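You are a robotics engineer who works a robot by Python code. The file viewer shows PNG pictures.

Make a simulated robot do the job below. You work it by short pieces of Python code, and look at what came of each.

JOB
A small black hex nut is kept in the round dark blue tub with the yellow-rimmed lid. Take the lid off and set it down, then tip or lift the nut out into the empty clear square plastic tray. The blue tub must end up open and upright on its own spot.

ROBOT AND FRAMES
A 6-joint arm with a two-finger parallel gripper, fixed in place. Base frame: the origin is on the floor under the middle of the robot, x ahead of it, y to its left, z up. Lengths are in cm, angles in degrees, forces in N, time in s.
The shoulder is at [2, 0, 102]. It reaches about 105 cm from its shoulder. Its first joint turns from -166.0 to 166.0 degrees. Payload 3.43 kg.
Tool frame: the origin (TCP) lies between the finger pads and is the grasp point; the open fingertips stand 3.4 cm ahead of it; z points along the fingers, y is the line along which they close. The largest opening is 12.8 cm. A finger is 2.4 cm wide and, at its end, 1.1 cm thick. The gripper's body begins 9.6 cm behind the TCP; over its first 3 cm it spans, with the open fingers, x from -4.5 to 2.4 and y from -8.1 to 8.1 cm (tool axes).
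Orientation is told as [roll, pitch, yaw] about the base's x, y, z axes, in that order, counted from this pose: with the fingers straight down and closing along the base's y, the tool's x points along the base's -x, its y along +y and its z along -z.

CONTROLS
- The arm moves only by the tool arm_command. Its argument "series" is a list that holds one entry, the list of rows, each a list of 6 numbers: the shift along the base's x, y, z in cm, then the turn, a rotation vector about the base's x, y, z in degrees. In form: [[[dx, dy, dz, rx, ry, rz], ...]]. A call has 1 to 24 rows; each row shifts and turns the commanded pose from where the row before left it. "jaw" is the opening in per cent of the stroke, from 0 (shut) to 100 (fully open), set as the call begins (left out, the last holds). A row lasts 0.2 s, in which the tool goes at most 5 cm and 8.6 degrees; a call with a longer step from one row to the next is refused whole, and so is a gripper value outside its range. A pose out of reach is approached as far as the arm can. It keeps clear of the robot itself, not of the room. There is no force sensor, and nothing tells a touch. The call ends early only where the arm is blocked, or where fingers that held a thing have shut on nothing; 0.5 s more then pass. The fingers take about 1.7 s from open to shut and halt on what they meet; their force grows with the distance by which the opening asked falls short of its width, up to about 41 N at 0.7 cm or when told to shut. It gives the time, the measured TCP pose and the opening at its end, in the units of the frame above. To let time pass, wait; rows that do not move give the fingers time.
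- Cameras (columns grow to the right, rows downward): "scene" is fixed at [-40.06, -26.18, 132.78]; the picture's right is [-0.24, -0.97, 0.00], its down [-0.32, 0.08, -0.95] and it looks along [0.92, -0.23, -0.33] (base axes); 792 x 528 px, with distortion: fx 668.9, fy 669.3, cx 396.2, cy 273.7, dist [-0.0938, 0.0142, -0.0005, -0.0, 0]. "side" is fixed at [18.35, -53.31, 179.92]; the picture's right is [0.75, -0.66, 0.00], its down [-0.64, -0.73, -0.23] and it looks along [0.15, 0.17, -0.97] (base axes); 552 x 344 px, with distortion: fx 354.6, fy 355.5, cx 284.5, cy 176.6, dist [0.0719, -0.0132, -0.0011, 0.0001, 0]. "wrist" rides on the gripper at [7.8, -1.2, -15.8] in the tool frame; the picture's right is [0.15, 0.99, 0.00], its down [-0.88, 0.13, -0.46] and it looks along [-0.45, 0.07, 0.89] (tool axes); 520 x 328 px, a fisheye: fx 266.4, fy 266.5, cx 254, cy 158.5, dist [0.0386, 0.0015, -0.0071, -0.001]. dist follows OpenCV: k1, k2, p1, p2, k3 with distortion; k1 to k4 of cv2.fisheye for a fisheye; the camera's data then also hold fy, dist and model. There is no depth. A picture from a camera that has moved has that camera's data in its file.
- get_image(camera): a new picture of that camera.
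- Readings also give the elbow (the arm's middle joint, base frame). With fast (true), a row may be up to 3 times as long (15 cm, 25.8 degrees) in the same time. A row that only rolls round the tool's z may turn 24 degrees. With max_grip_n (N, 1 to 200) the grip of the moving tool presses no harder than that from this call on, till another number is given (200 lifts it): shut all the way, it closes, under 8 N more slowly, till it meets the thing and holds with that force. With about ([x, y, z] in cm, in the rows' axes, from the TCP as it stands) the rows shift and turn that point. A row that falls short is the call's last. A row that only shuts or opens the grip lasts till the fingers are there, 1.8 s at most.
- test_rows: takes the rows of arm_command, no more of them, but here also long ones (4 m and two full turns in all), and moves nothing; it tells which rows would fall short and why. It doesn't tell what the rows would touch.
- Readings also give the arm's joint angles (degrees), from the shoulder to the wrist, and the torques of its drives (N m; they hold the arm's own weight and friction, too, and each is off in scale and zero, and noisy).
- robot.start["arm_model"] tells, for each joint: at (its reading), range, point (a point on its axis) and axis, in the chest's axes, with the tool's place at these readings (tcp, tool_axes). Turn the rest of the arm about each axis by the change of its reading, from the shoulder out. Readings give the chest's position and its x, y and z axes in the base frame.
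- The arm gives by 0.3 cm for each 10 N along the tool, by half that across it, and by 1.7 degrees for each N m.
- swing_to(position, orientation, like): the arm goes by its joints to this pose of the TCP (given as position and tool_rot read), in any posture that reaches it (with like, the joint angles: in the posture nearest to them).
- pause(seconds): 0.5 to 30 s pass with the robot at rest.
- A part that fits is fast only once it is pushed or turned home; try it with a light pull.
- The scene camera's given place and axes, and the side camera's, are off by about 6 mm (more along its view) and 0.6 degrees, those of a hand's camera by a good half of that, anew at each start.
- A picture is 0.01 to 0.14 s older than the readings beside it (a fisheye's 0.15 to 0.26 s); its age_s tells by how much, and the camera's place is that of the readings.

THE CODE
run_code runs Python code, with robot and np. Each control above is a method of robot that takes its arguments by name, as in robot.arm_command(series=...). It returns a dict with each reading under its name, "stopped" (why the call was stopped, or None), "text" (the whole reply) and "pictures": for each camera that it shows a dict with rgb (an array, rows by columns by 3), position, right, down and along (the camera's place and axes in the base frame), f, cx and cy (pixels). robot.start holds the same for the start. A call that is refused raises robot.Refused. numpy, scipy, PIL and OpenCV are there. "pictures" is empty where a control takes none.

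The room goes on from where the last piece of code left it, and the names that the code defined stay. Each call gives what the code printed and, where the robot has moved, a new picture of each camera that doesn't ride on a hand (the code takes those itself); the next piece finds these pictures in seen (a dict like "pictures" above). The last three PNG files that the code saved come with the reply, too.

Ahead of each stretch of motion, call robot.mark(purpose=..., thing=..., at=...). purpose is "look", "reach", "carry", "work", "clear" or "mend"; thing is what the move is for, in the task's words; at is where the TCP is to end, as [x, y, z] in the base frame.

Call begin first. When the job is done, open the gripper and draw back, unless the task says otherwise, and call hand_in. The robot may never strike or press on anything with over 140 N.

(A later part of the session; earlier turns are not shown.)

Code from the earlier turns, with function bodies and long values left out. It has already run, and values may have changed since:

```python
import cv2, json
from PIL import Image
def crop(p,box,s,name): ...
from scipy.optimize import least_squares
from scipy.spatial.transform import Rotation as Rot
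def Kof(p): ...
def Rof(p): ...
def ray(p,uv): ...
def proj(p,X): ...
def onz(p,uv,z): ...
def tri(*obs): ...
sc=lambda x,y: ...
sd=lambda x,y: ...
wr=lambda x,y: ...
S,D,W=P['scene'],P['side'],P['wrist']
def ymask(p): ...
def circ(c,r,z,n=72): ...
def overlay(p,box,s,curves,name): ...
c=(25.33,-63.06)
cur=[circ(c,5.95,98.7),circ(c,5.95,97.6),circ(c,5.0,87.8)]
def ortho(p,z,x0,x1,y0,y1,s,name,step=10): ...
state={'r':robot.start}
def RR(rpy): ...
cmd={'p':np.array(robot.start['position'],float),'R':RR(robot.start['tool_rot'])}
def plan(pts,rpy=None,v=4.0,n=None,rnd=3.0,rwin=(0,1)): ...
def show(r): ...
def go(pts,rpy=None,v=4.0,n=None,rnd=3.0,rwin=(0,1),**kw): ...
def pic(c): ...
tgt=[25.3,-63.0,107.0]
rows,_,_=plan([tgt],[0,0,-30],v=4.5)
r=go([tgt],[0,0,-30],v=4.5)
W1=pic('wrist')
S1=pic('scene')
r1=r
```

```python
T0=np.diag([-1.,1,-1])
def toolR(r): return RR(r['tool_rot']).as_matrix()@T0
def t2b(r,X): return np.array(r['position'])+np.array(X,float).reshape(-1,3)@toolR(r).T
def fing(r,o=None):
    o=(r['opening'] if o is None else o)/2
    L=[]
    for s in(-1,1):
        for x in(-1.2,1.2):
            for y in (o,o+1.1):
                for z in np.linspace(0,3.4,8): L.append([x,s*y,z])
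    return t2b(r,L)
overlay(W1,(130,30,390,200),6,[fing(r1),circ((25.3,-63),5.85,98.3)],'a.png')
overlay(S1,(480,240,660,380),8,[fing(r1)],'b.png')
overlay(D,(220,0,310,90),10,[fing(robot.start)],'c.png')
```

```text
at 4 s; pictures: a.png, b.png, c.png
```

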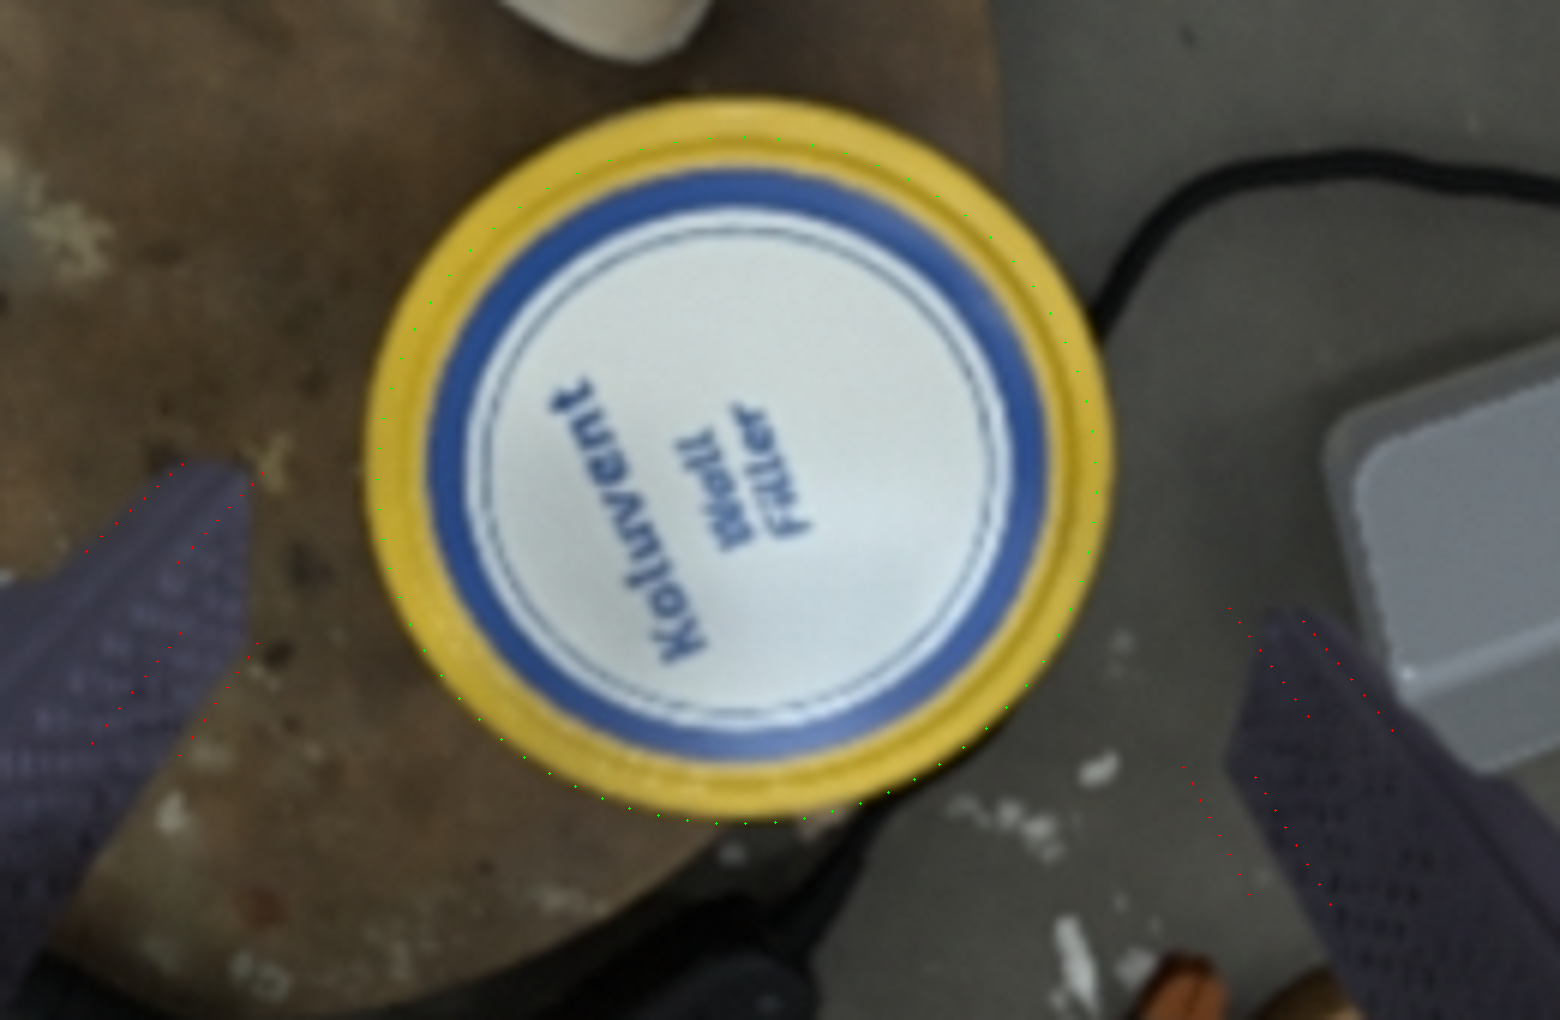

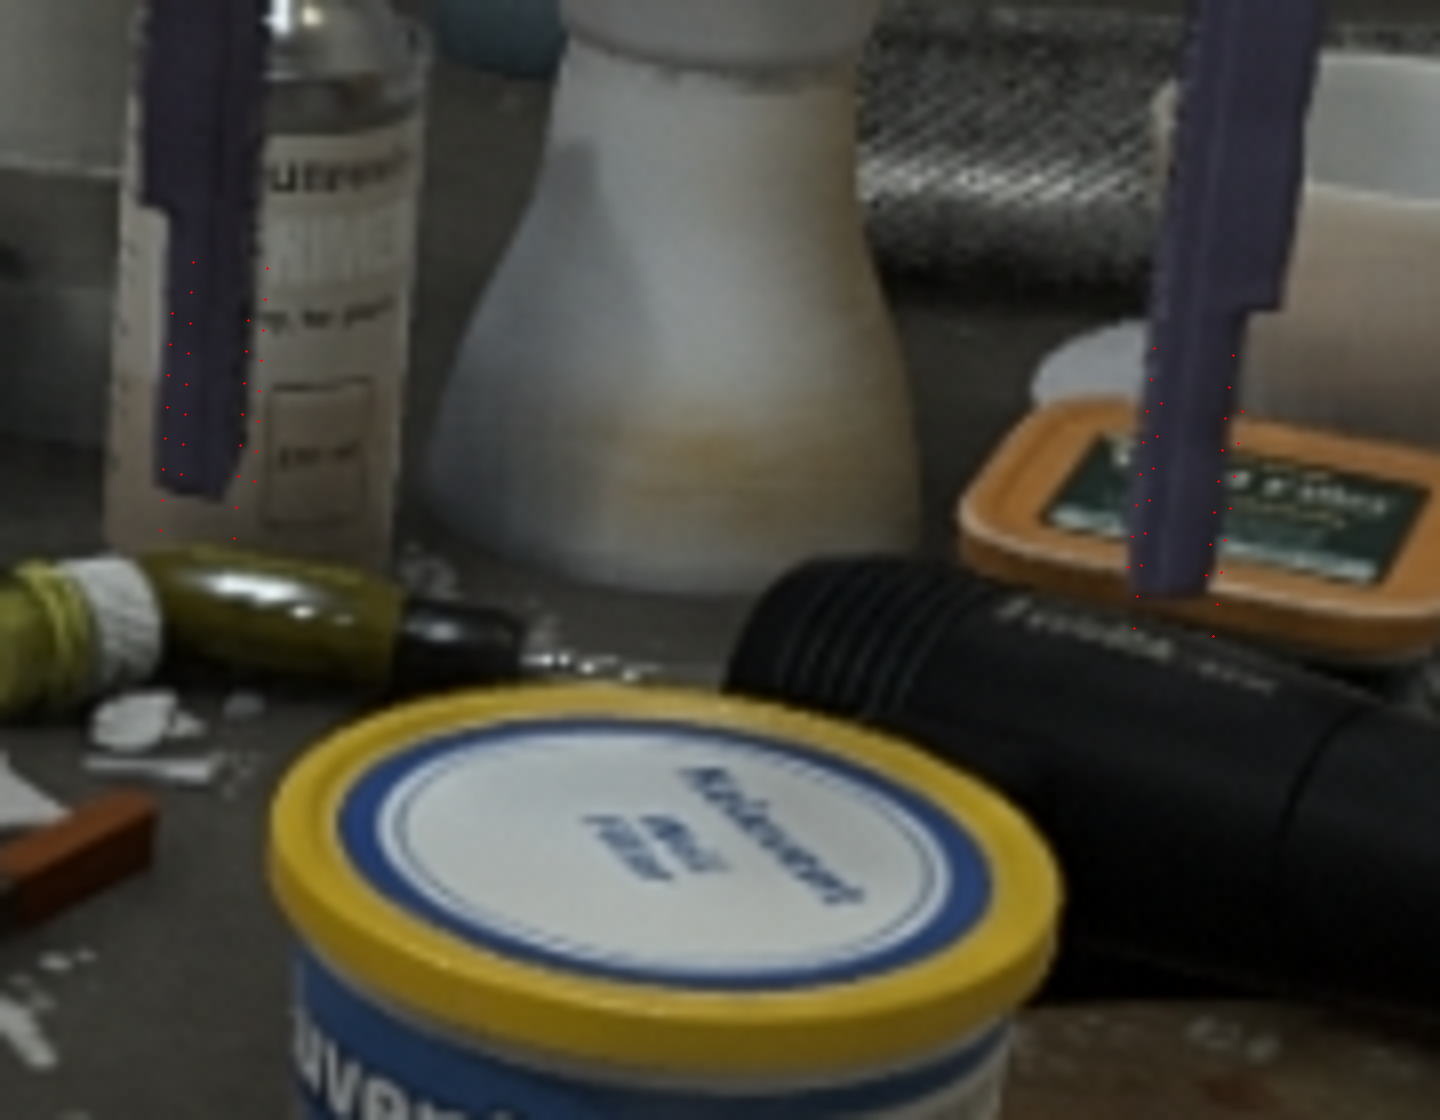

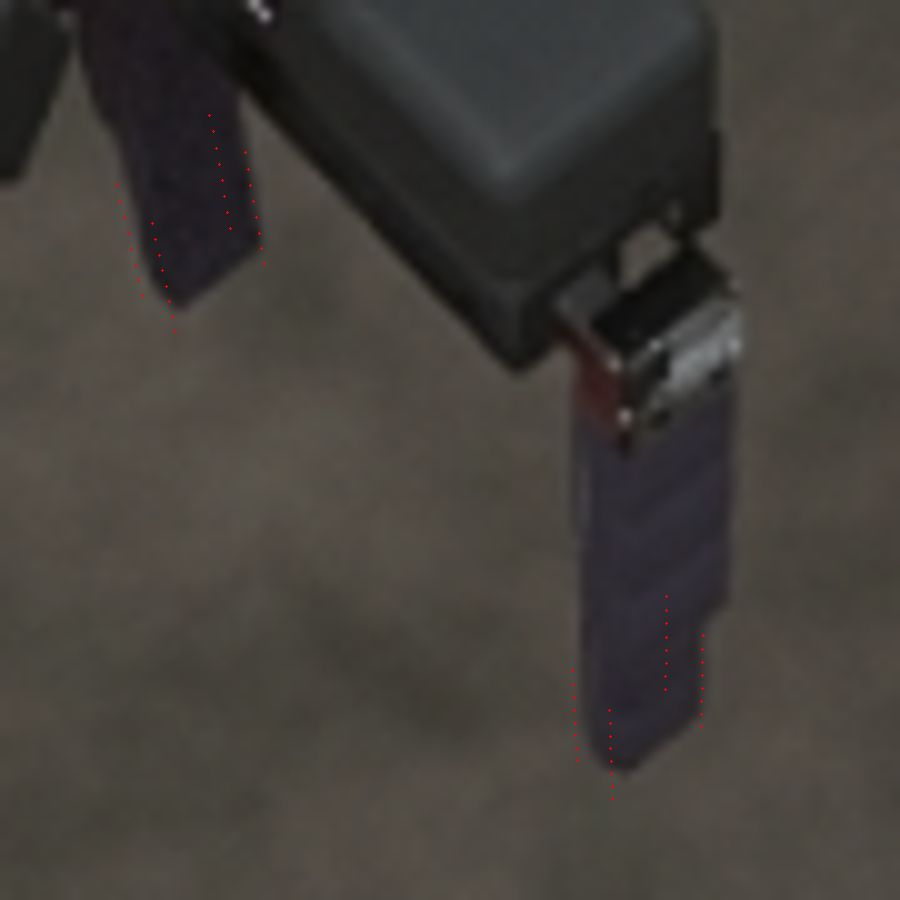

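```python
def cc(box,s): return lambda x,y:(box[0]+(x+.5)/s-.5,box[1]+(y+.5)/s-.5)
w3=cc((0,0),3); w6=cc((130,30),6); s8=cc((480,240),8); d10=cc((220,0),10); s5=cc((60,0),5)
def adj(p,d):
    q=dict(p); R=Rof(p); q['position']=p['position']+d[:3]@R
    R2=Rot.from_rotvec(d[3:6],degrees=True).as_matrix()@R
    q['right'],q['down'],q['along']=R2; return q
from scipy.ndimage import map_coordinates
def ringpts(p,c,z,r0,r1,fn,n=48):
    out=[]; im=fn(p['rgb'].astype(float))
    for t in np.linspace(0,2*np.pi,n,endpoint=False):
        rr=np.linspace(r0,r1,80); uv=proj(p,np.c_[c[0]+rr*np.cos(t),c[1]+rr*np.sin(t),np.full(80,z)])
        v=map_coordinates(im,[uv[:,1],uv[:,0]],order=3); g=np.gradient(v); out.append(uv[np.argmax(g)])
    return np.array(out)
yb=lambda a:a[...,0]-a[...,2]
ring={'S':ringpts(S,(25.33,-63.06),98.84,4.0,5.6,yb),'D':ringpts(D,(25.33,-63.0),98.84,4.0,5.6,yb),'W1':ringpts(W1,(25.0,-62.9),99,4.0,5.6,yb)}
cams={'S':(S,0),'D':(D,1),'W':(W,2),'W1':(W1,2)}
pts=[{'S':sc(527,390),'D':sd(593,411),'W1':w3(938,474),'W':wr(110,87)},
{'S':sc(530,313),'D':sd(700,374),'W1':w3(927,570),'W':wr(98,135)},
{'S':sc(1210,387),'D':sd(797,877),'W1':w3(477,495)},
{'S':sc(1138,440),'D':sd(690,837),'W1':w3(528,417)},
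{'S':sc(295,191),'D':sd(720,172),'W':wr(142,220)},
{'S':sc(262,107),'D':sd(915,50),'W':wr(150,320)},
{'D':sd(762,538),'W1':w3(774,592)},
{'S':sc(510,707),'D':sd(245,535),'W1':w3(972,83)},
]
X0=np.array([tri(*[(cams[k][0],uv) for k,uv in o.items()])[0] for o in pts]); print(X0)
# (cam, reading, sx, y, uv)
fp=[('W1',r1,1,-6.4,w6(250,472)),('W1',r1,-1,-6.4,w6(245,645)),('W1',r1,1,6.4,w6(1266,610)),('W1',r1,-1,6.4,w6(1226,762)),
('S',r1,1,6.4,s8(222,500)),('S',r1,1,-6.4,s8(1128,592)),('S',robot.start,1,6.4,s5(264,1054)),('S',robot.start,1,-6.4,s5(813,1022)),
('D',robot.start,1,6.4,d10(178,312)),('D',robot.start,-1,6.4,d10(264,252)),('D',robot.start,1,-7.45,d10(620,778)),('D',robot.start,-1,-7.45,d10(700,715))]
def res(x):
    d=x[:18].reshape(3,6); w=x[18]; lc=x[19:22]; lr=x[22]; ex=x[23]; X=x[24:].reshape(-1,3)
    C={k:adj(p,d[i]) for k,(p,i) in cams.items()}
    R=[(d/np.array([[.5,.5,.8,.45,.45,.45]]*2+[[.3,.3,.4,.3,.3,.3]])).ravel(),[(w-1.1)/.1,ex/.1]]
    for o,Xi in zip(pts,X):
        for k,uv in o.items(): R.append((proj(C[k],Xi)[0]-uv)/0.7)
    for k,r,sx,y,uv in fp: R.append((proj(C[k],t2b(r,[sx*w,y+np.sign(y)*ex,3.4]))[0]-uv)/0.9)
    for k,uv in ring.items():
        q=onz(C[k],uv,lc[2]); R.append((np.linalg.norm(q[:,:2]-lc[:2],axis=1)-lr)/0.15)
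    return np.concatenate(R)
x0=np.r_[np.zeros(18),1.1,25.3,-63,98.6,4.8,0,X0.ravel()]
sol=least_squares(res,x0,loss='soft_l1'); x=sol.x
np.set_printoptions(precision=2,suppress=True)
print(x[:18].reshape(3,6),x[18:24],x[24:].reshape(-1,3),sol.cost); print(sol.fun[20:20+100])
print('sd',np.sqrt(np.diag(np.linalg.inv(sol.jac.T@sol.jac)))[18:27])
DD=x[:18].reshape(3,6); LC=x[19:22]
fix=lambda p,c:adj(p,DD[{'scene':0,'side':1,'wrist':2}[c]])
e=ringpts(fix(W1,'wrist'),LC,LC[2],5.4,6.6,lambda a:-yb(a)); q=onz(fix(W1,'wrist'),e,LC[2]-.1); print(np.linalg.norm(q[:,:2]-LC[:2],axis=1))
cur=[circ(LC,5.85,LC[2]),circ(LC,5.85,LC[2]-1),circ(LC,5.0,x[32])]
overlay(fix(S,'scene'),(495,310,635,460),8,cur,'a.png')
overlay(fix(W1,'wrist'),(130,30,390,200),6,[fing(r1)]+cur[:1],'b.png')
```

```text
[[ 38.96 -58.5   86.73]
 [ 44.26 -60.65  86.84]
 [ 30.69 -80.83  87.85]
 [ 27.98 -76.16  87.9 ]
 [ 52.14 -53.71  89.18]
 [ 65.01 -55.92  87.41]
 [ 40.87 -68.38  88.83]
 [ 21.1  -51.2   86.67]]
[[ 0.06  0.44 -0.32  0.1   0.04  0.22]
 [ 0.22  0.09  0.    0.19  0.3  -0.23]
 [-0.22 -0.16  0.86  0.29 -0.05 -0.14]] [  1.12  24.99 -63.06  98.38   4.86   0.07] [[ 39.09 -58.71  85.84]
 [ 44.44 -60.86  85.98]
 [ 30.49 -80.94  87.44]
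 [ 27.77 -76.27  87.49]
 [ 52.23 -53.79  88.38]
 [ 65.09 -56.05  86.56]
 [ 40.05 -68.31  89.81]
 [ 21.07 -51.38  85.89]] 13.092964676443
[ 0.1  -0.06  0.59  0.06  0.14  0.62  0.85 -1.77  0.19  0.14 -0.59  0.22
  0.22 -0.27 -0.47  1.33 -0.29  0.01  0.25 -0.19 -0.43 -0.21 -0.43  0.17
 -0.49 -0.08 -0.75  0.36  0.11  0.05  0.03 -0.34 -0.04 -0.12  0.34 -0.29
 -0.81  1.84  0.72  1.46 -0.02 -0.03 -0.02  0.01  0.26  0.09  0.32 -0.22
  0.26 -0.13  0.19 -0.17  0.41 -1.59  0.04  0.31 -0.94  0.52  0.57 -0.16
  0.23 -0.   -0.61  0.25  0.21  0.14  0.09 -0.06 -0.33 -0.47 -0.04  0.11
  0.27 -0.35  0.03 -0.4  -0.29  0.09 -0.19  0.07 -0.21 -0.21 -0.22 -0.09
 -0.11 -0.13 -0.15  0.09  0.05 -0.27  0.23  0.18  0.26 -0.06 -0.24 -0.
 -0.03  0.09  0.09 -0.03]
sd [0.04 0.08 0.05 0.09 0.02 0.04 0.21 0.11 0.2 ]
[5.97 5.98 5.95 5.93 5.92 5.91 5.91 5.89 5.87 5.87 5.88 5.86 5.85 5.88
 5.86 5.84 5.84 5.84 5.84 5.87 5.85 5.85 5.85 5.84 5.82 5.84 5.84 5.83
 5.85 5.85 5.84 5.84 5.85 5.85 5.87 5.89 5.89 5.9  5.91 5.9  5.87 5.95
 5.92 5.94 5.93 5.96 5.96 5.93]
at 4 s; pictures: a.png, b.png
```

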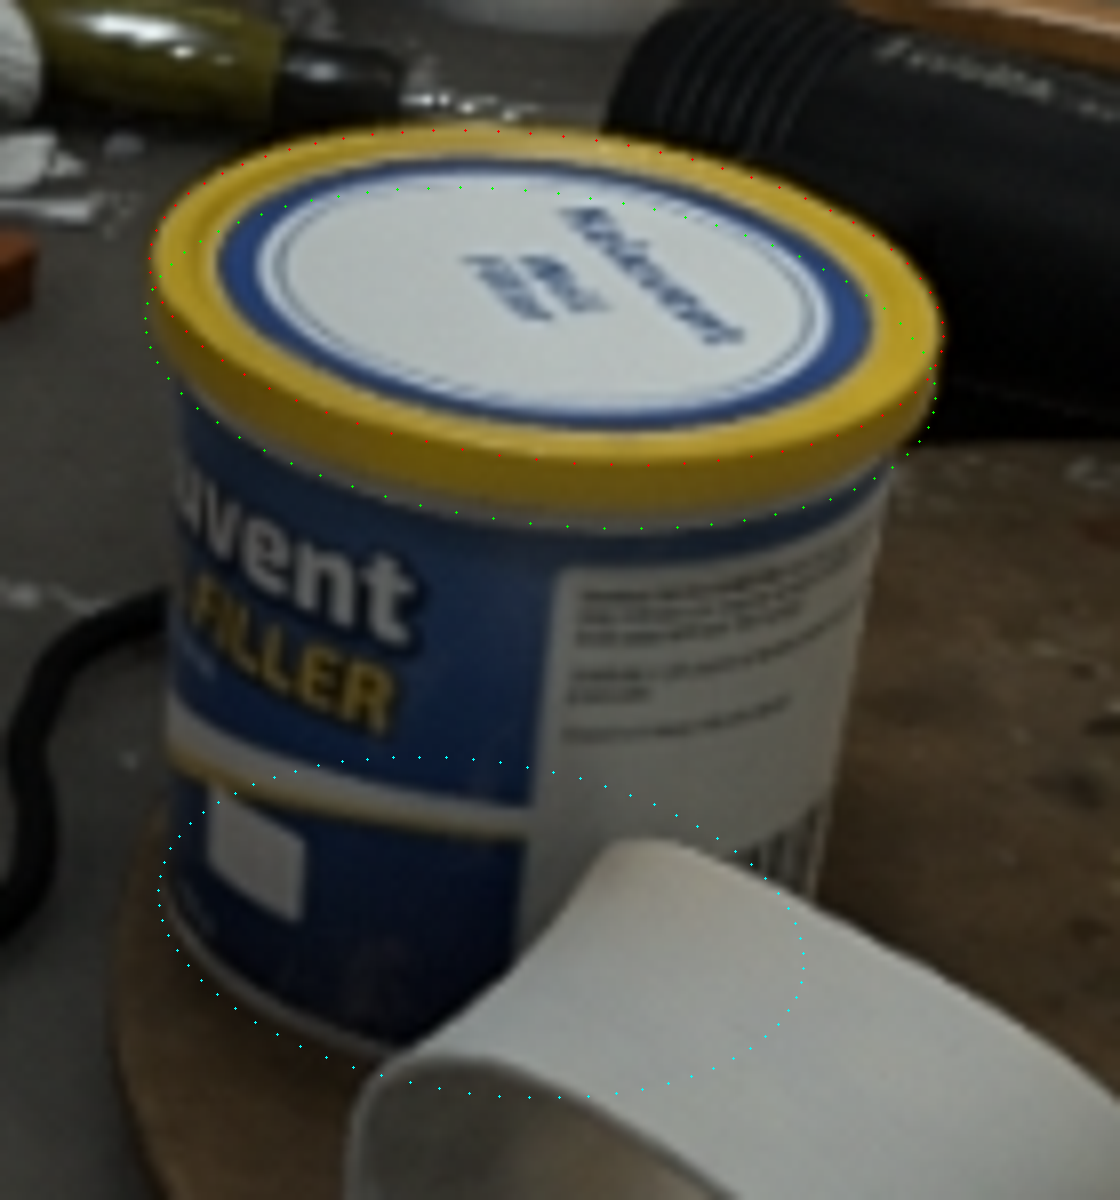

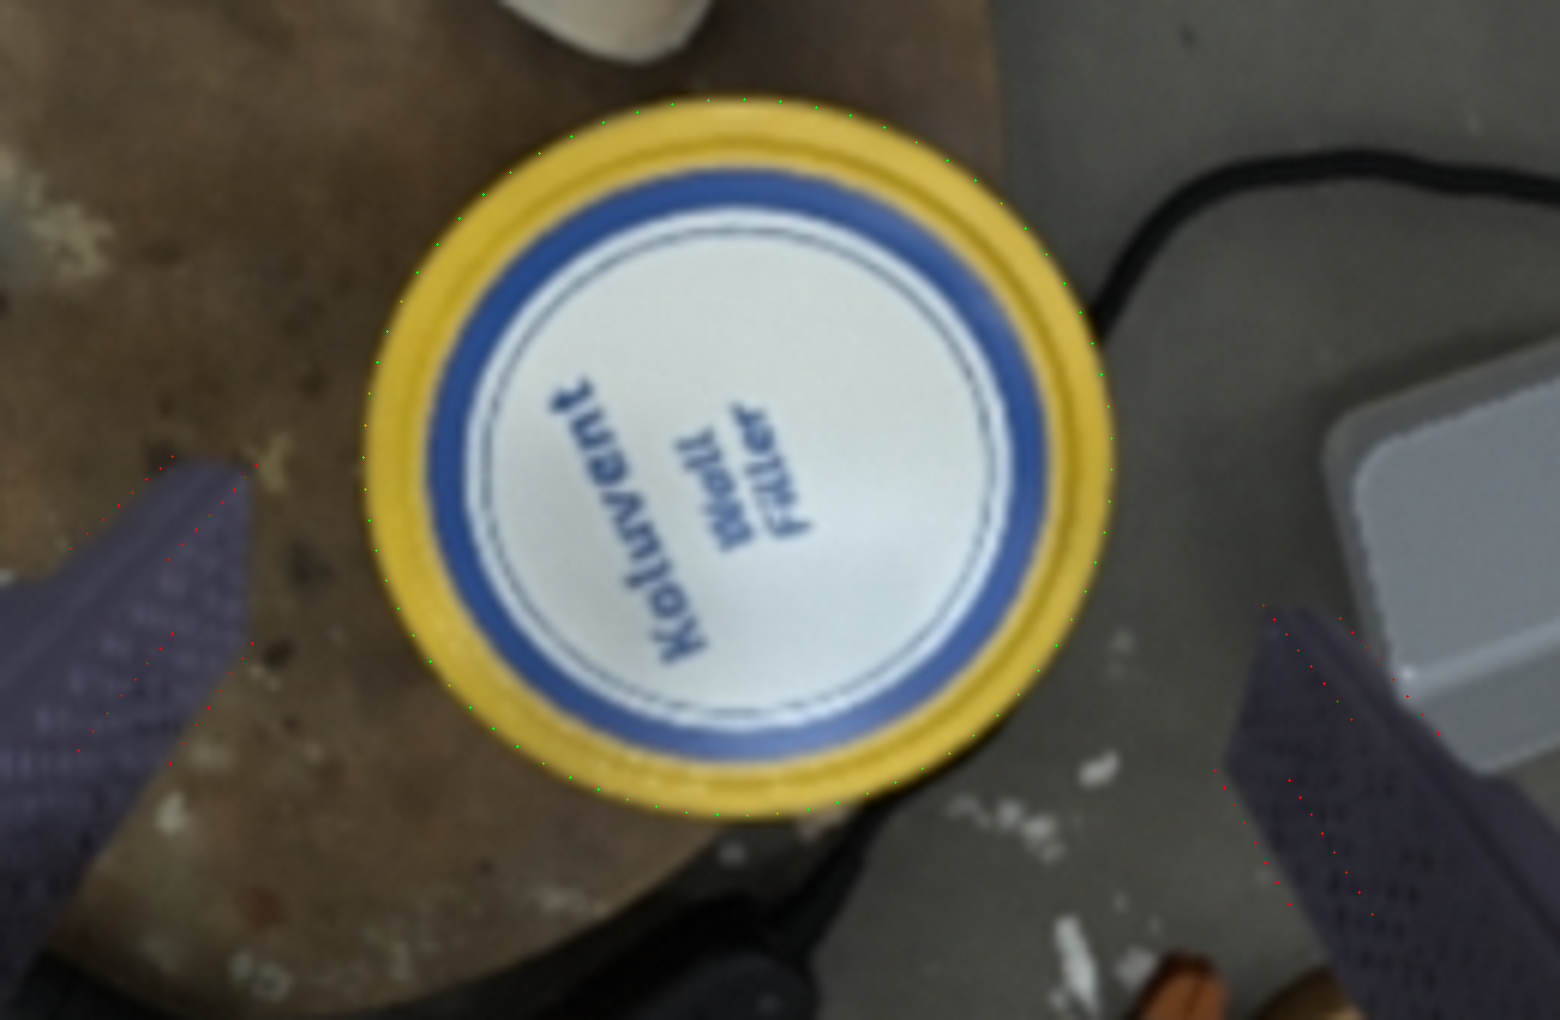

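```python
tgt=[25.03,-63.1,100.9]
robot.mark(purpose='reach',thing='yellow-rimmed lid of the blue tub',at=tgt)
r2=go([tgt],v=2.0)
W2=pic('wrist'); S2=pic('scene')
overlay(fix(W2,'wrist'),(110,20,410,220),5,[fing(r2),circ(LC,5.85,LC[2])],'a.png'); crop(S2,(480,280,660,460),7,'b.png')
```

```text
{'stopped': None, 'clock': 5.4, 'position': [24.98, -63.13, 101.04], 'tool_rot': [0.0, 0.1, -30.1], 'opening': 12.8, 'joint angles': [70.0, 37.1, 0.0, 65.8, 0.0, 77.3, -39.9], 'joint torques': [-0.04, -28.58, -0.42, -9.71, -0.15, -0.06, 0.06]}
at 5 s; pictures: scene, side, a.png, b.png
```

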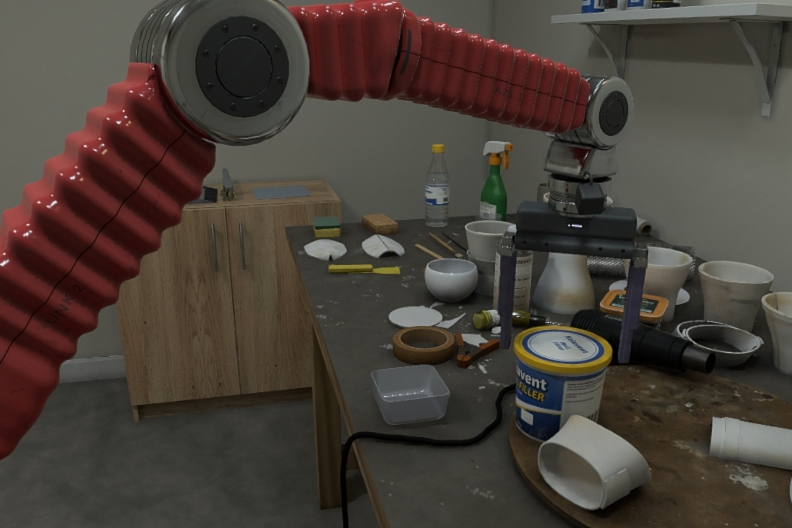

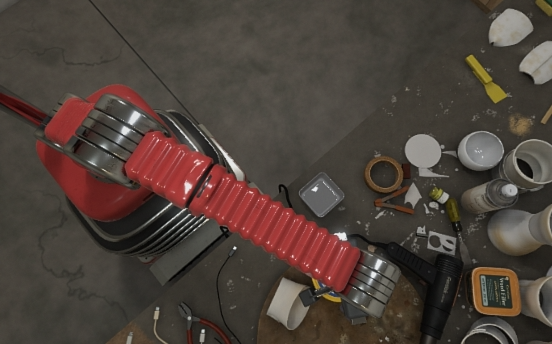

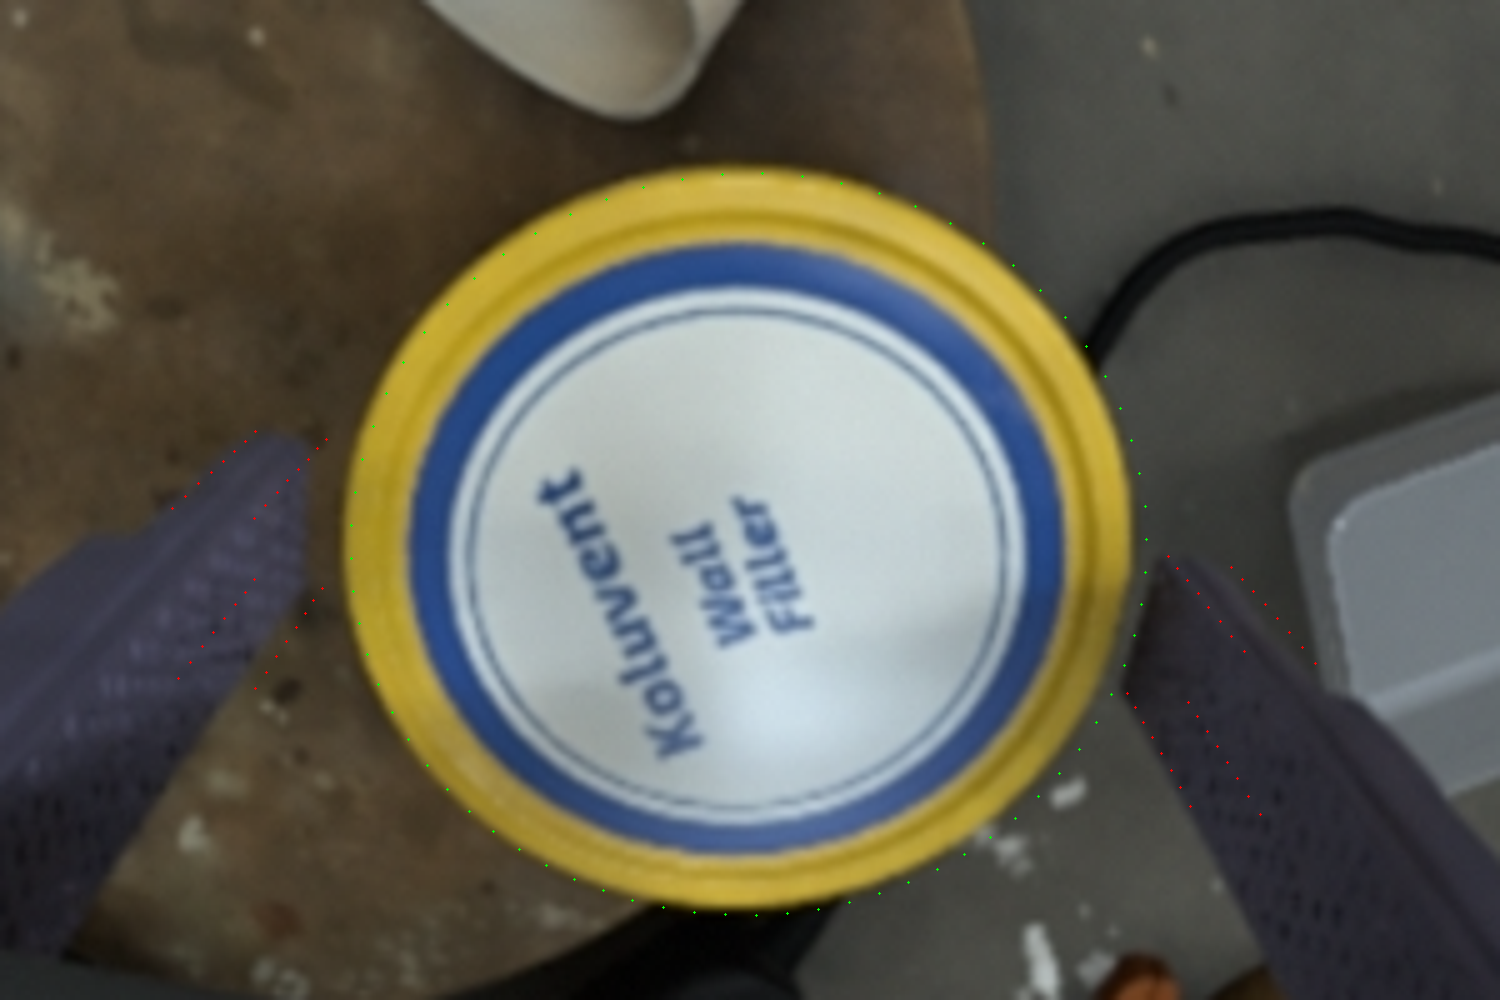

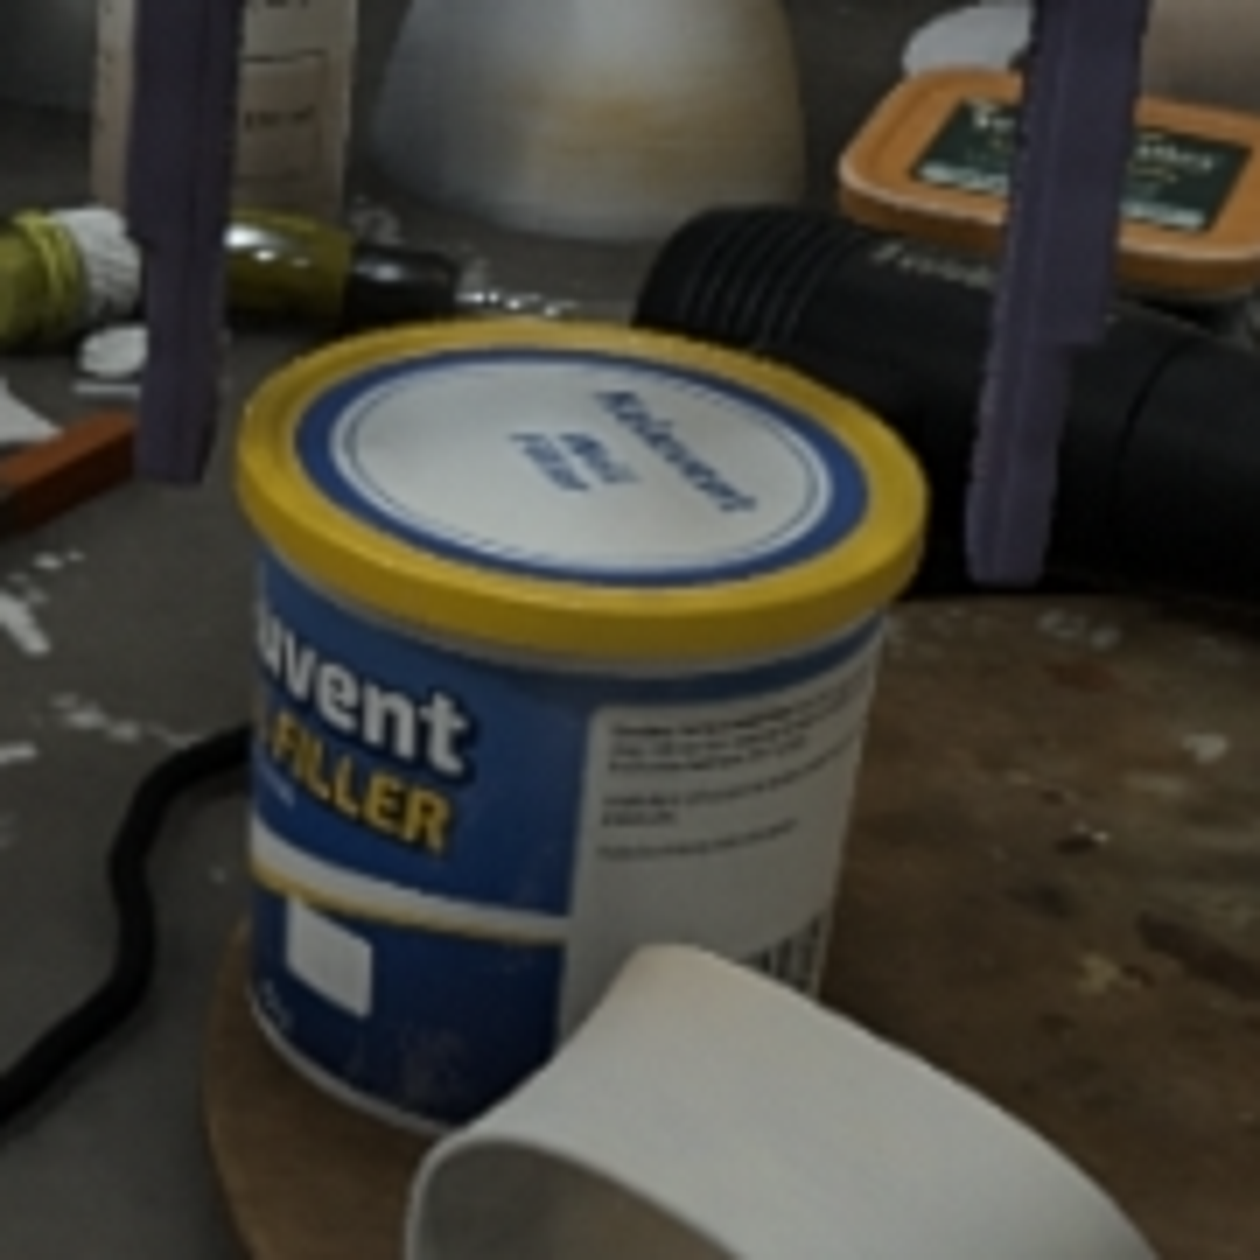

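```python
robot.mark(purpose='work',thing='yellow-rimmed lid of the blue tub',at=[25.03,-63.1,103.4])
r=robot.arm_command(series=[[[0,0,0,0,0,0]]],jaw=0,max_grip_n=15); show(r)
if 11.0<r['opening']<12.2:
    r3=go([[25.03,-63.1,103.4]],n=4)
W3=pic('wrist'); S3=pic('scene')
crop(W3,(0,0,520,328),3,'a.png'); crop(S3,(480,280,660,460),7,'b.png')
```

```text
{'stopped': None, 'clock': 7.1, 'position': [25.03, -63.08, 101.02], 'tool_rot': [0.0, 0.2, -30.1], 'opening': 11.65, 'joint angles': [69.9, 37.1, 0.0, 65.8, 0.0, 77.3, -39.9], 'joint torques': [-0.06, -28.06, -0.47, -10.17, -0.07, -0.12, 0.05]}
{'stopped': None, 'clock': 8.4, 'position': [24.97, -63.09, 103.53], 'tool_rot': [0.0, 0.2, -30.1], 'opening': 11.65, 'joint angles': [69.9, 36.6, 0.0, 63.2, 0.0, 80.4, -39.8], 'joint torques': [0.12, -33.93, -0.31, -12.69, -0.2, -0.08, 0.09]}
at 8 s; pictures: scene, side, a.png, b.png
```

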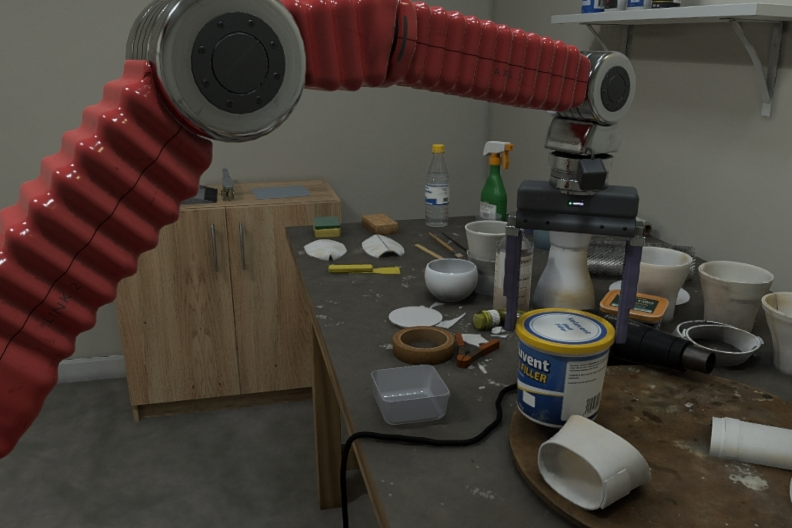

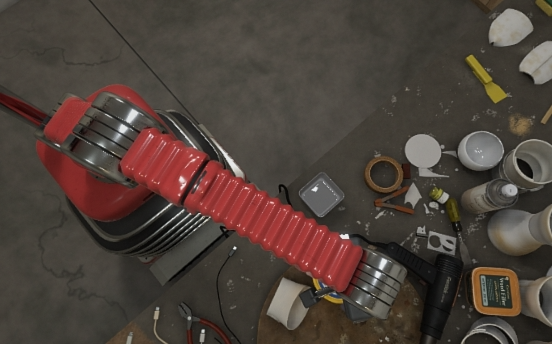

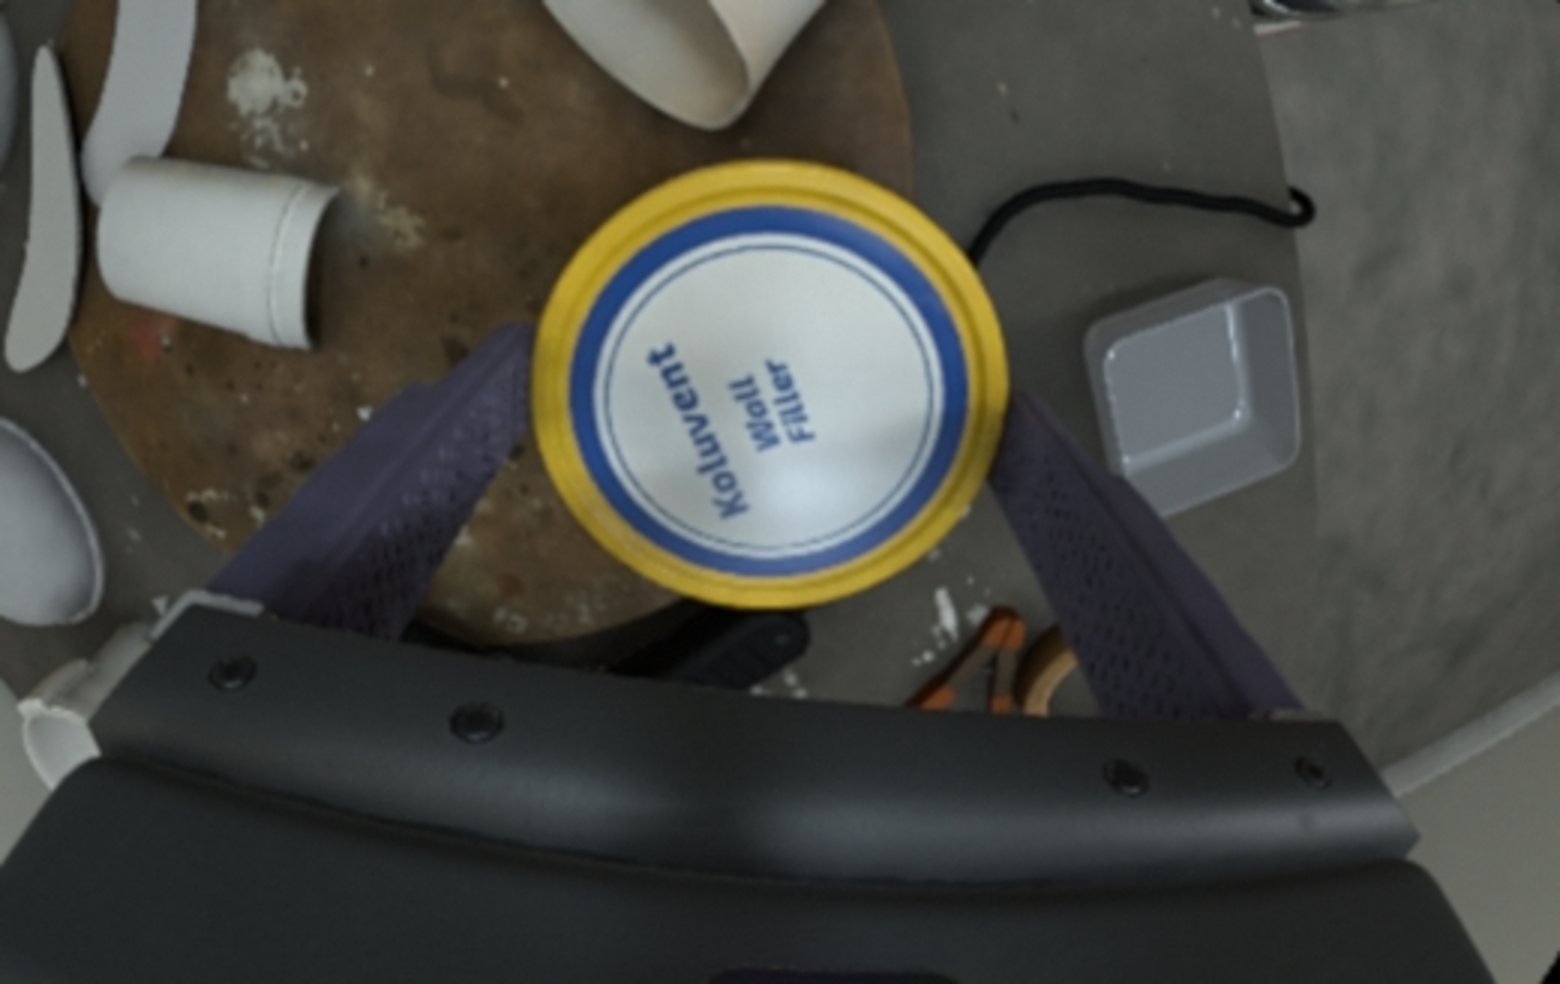

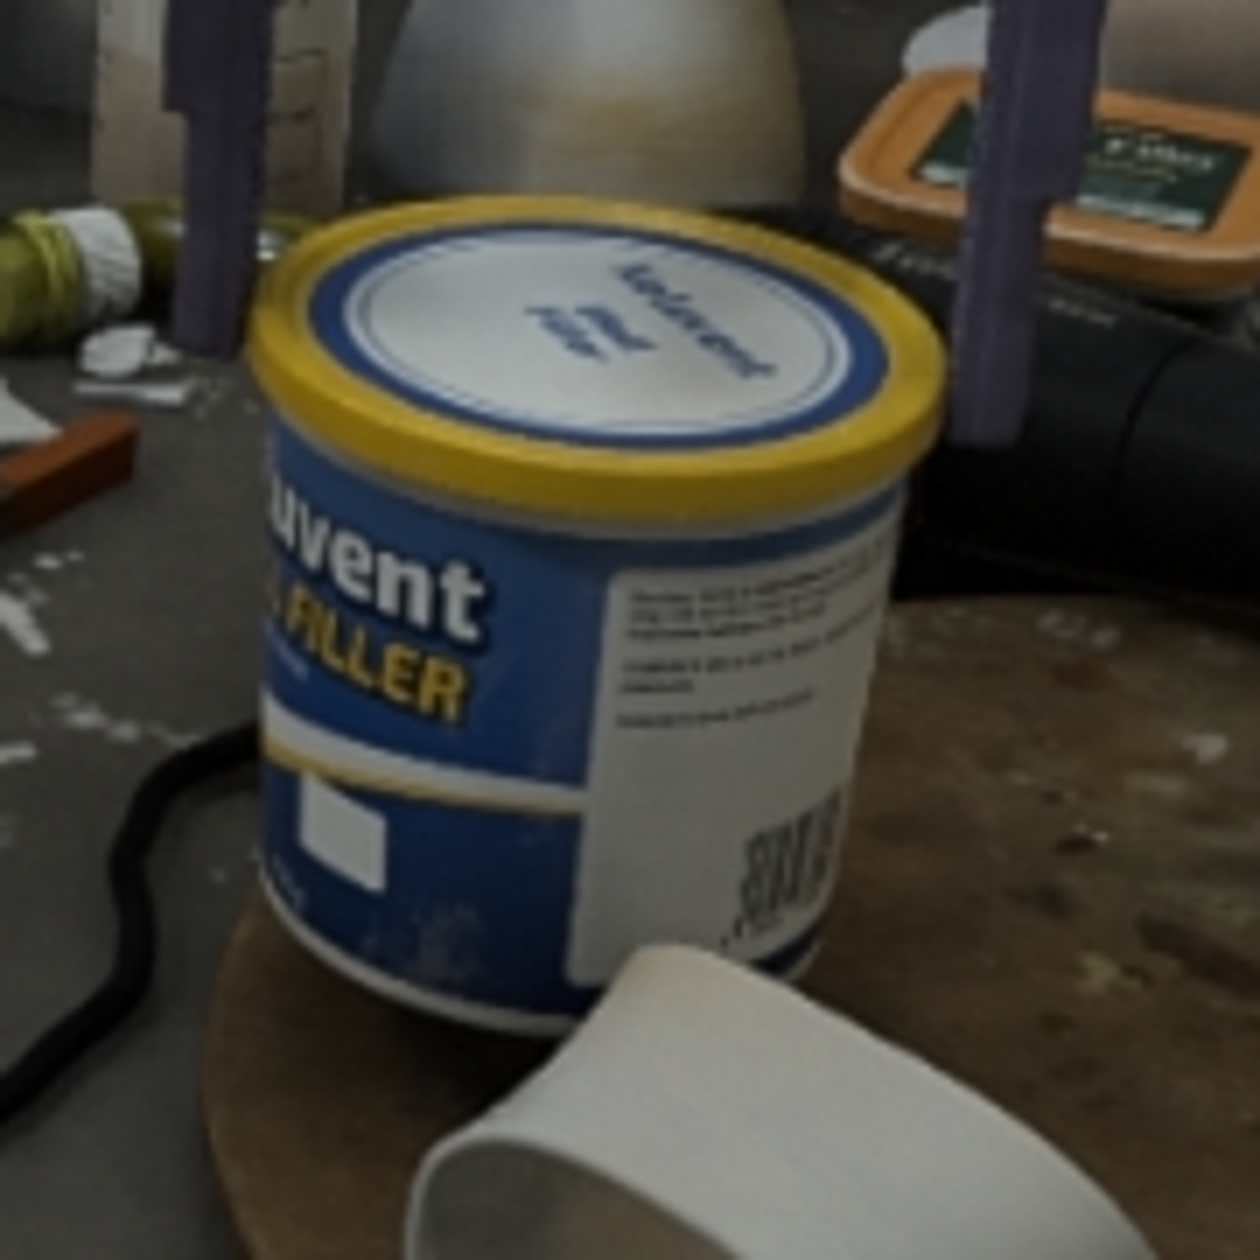

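```python
T=[]
for i in range(12):
    g=robot.get_image(camera='side')
    if 'joint torques' in g: T.append(g['joint torques'])
print(g['text']); T=np.array(T); print(T, T.mean(0) if len(T) else None)
S3b=pic('scene'); crop(S3b,(495,295,635,375),11,'a.png')
```

```text
taken
[] None
at 8 s; pictures: a.png
```

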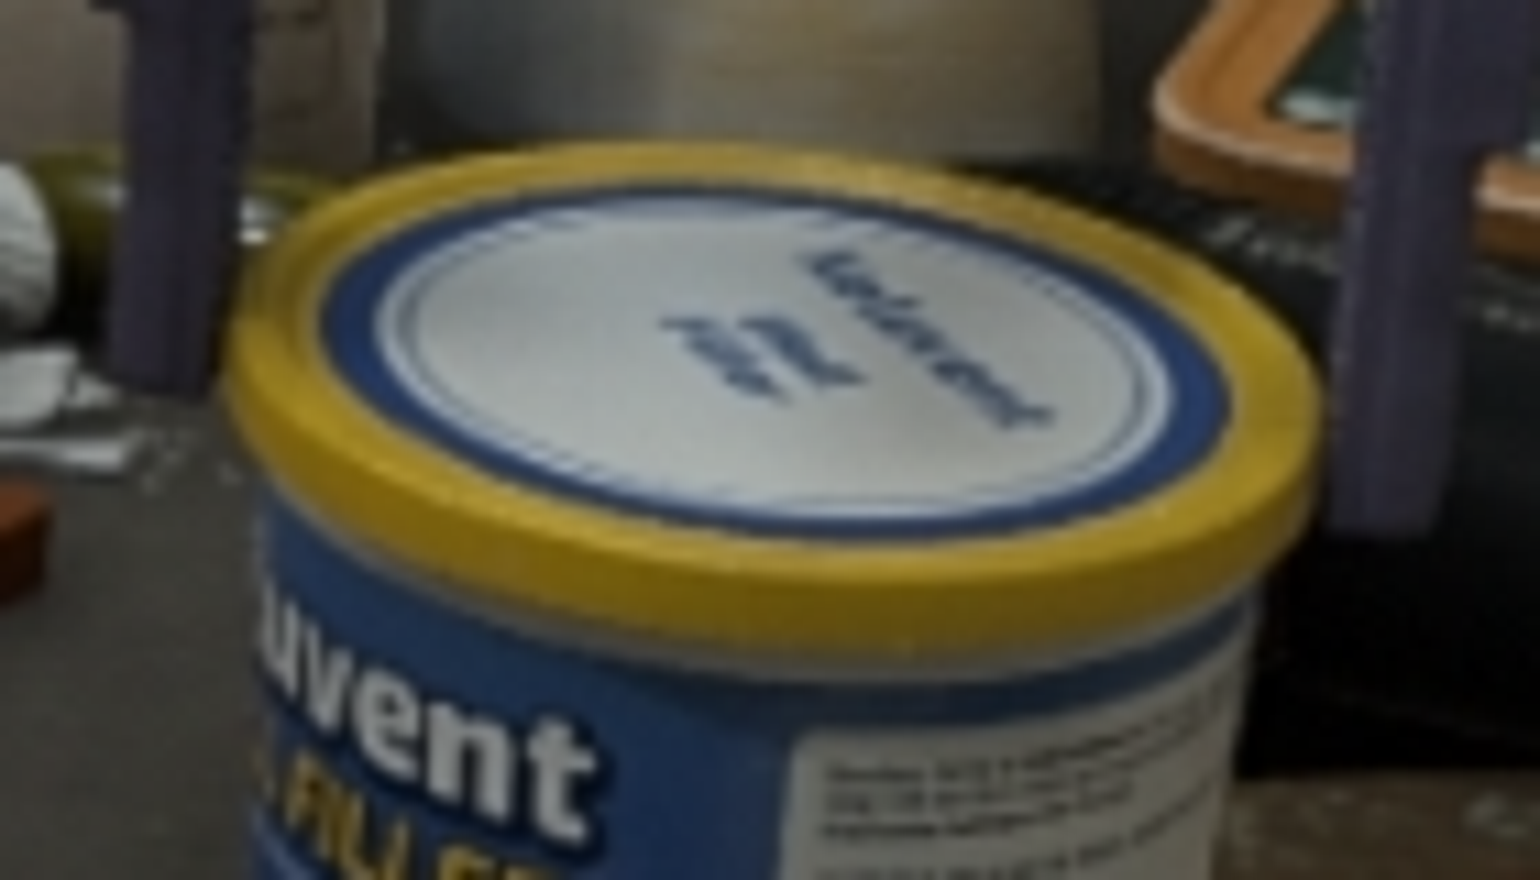

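```python
def track(A,B,uv,h=(8,8),guess=(0,0),sr=8,up=8):
    a=cv2.cvtColor(A['rgb'],cv2.COLOR_RGB2GRAY).astype(np.float32); b=cv2.cvtColor(B['rgb'],cv2.COLOR_RGB2GRAY).astype(np.float32)
    u,v=int(round(uv[0])),int(round(uv[1])); gu,gv=u+int(round(guess[0])),v+int(round(guess[1]))
    t=cv2.resize(a[v-h[1]:v+h[1]+1,u-h[0]:u+h[0]+1],None,fx=up,fy=up,interpolation=cv2.INTER_CUBIC)
    s=cv2.resize(b[gv-h[1]-sr:gv+h[1]+sr+1,gu-h[0]-sr:gu+h[0]+sr+1],None,fx=up,fy=up,interpolation=cv2.INTER_CUBIC)
    m=cv2.matchTemplate(s,t,cv2.TM_CCOEFF_NORMED); _,mx,_,l=cv2.minMaxLoc(m)
    return np.array([gu-u+l[0]/up-sr,gv-v+l[1]/up-sr]),mx
Sf=fix(S,'scene')
def rise(A,B,X,dz,h=(8,8),sr=8):
    X=np.array(X,float); uv=proj(Sf,X)[0]; g=proj(Sf,X+[0,0,dz])[0]-uv
    d,m=track(A,B,uv,h,g,sr)
    s=least_squares(lambda q:proj(Sf,X+[q[0]*.5,q[0]*.866,q[1]])[0]-uv-d,[0,dz]).x
    return s.round(3),round(m,2)
fr=np.array([-.866,.5,0]); c0=np.array([25,-63.06,0])
print('lid',rise(S2,S3,c0+[0,0,98.4],2.5,(20,8)))
print('tub',rise(S2,S3,c0+fr*5.3+[0,0,94.5],2.5,(20,14)))
print('hand',rise(S2,S3,c0+fr*2.4+[0,0,113],2.5,(50,14)))
print('hand 1->2',rise(S1,S2,c0+fr*2.4+[0,0,119],-6,(50,14)))
```

```text
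lid (array([-0.08,  2.42]), 0.96)
tub (array([-0.04,  2.42]), 0.98)
hand (array([0.07, 2.48]), 0.98)
hand 1->2 (array([-0.42, -6.09]), 0.95)
at 8 s; pictures: none, as the robot has not moved
```

```python
robot.mark(purpose='mend',thing='blue tub that came up with its lid',at=[25.03,-63.1,101.3])
r4=go([[25.03,-63.1,101.3]],n=4)
S4=pic('scene')
print('lid',rise(S2,S4,c0+[0,0,98.4],.3,(20,8)),'tub',rise(S2,S4,c0+fr*5.3+[0,0,94.5],.3,(20,14)),'hand',rise(S2,S4,c0+fr*2.4+[0,0,113],.3,(50,14)))
```

```text
{'stopped': None, 'clock': 9.5, 'position': [25.05, -63.13, 101.26], 'tool_rot': [0.0, 0.2, -30.1], 'opening': 11.65, 'joint angles': [69.9, 37.0, 0.0, 65.5, 0.0, 77.7, -39.9], 'joint torques': [0.48, -34.0, -0.19, -13.5, -0.16, 0.04, 0.07]}
lid (array([-0.06,  0.37]), 0.97) tub (array([-0.05,  0.38]), 0.99) hand (array([0.09, 0.4 ]), 0.98)
at 10 s; pictures: scene, side
```

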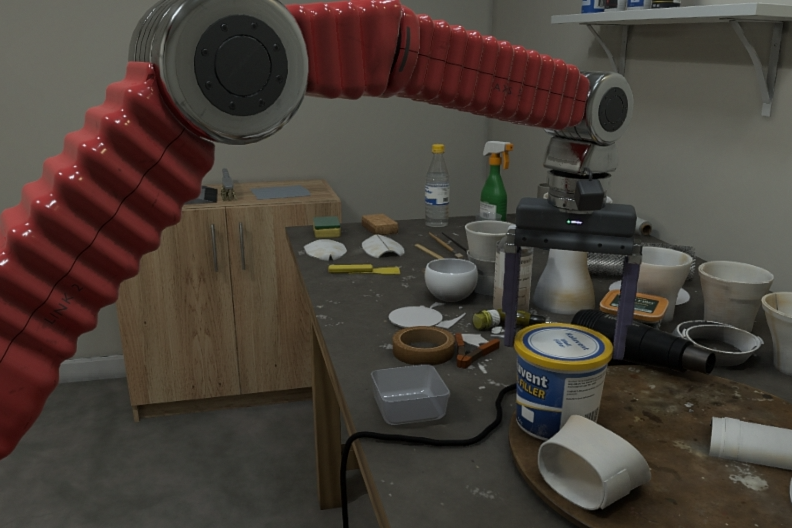

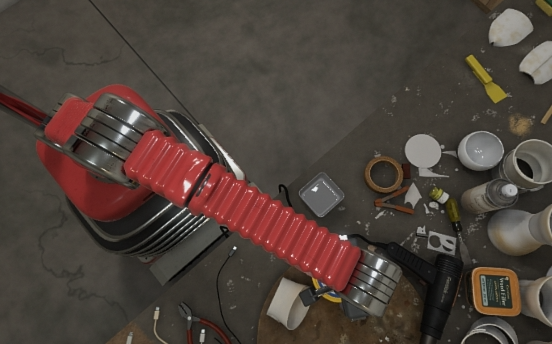

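```python
def stat(dz=.3):
    s=pic('scene')
    a,b,c=rise(S2,s,c0+[0,0,98.4],dz,(20,8)),rise(S2,s,c0+fr*5.3+[0,0,94.0],.2,(20,12)),rise(S2,s,c0+fr*2.4+[0,0,113],dz,(50,14))
    print('lid',a,'tub',b,'hand',c); return s,a[0][1],b[0][1]
robot.mark(purpose='work',thing='yellow-rimmed lid of the blue tub',at=[25.03,-63.1,101.3])
for F in (7,4):
    r=robot.arm_command(series=[[[0,0,0,0,0,0]]*3],jaw=0,max_grip_n=F); show(r)
    s,a,b=stat()
    if b<0.25: break
crop(s,(480,280,660,460),7,'b.png')
```

```text
{'stopped': None, 'clock': 10.2, 'position': [25.2, -63.01, 101.47], 'tool_rot': [0.0, 0.2, -30.1], 'opening': 11.66, 'joint angles': [69.9, 37.1, 0.0, 65.3, 0.0, 77.9, -39.8], 'joint torques': [0.42, -33.75, -0.32, -13.11, -0.16, -0.01, 0.05]}
lid (array([-0.04,  0.42]), 0.97) tub (array([-0.05,  0.42]), 0.99) hand (array([0.09, 0.45]), 0.97)
{'stopped': None, 'clock': 10.9, 'position': [25.05, -63.03, 101.59], 'tool_rot': [0.0, 0.2, -30.1], 'opening': 11.63, 'joint angles': [69.9, 37.0, 0.0, 65.3, 0.0, 77.9, -39.9], 'joint torques': [0.64, -29.8, -0.48, -11.19, -0.26, 0.21, 0.03]}
lid (array([-0.04,  0.01]), 0.99) tub (array([-0.2 , -0.02]), 0.99) hand (array([0.06, 0.57]), 0.99)
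at 11 s; pictures: scene, side, b.png
```

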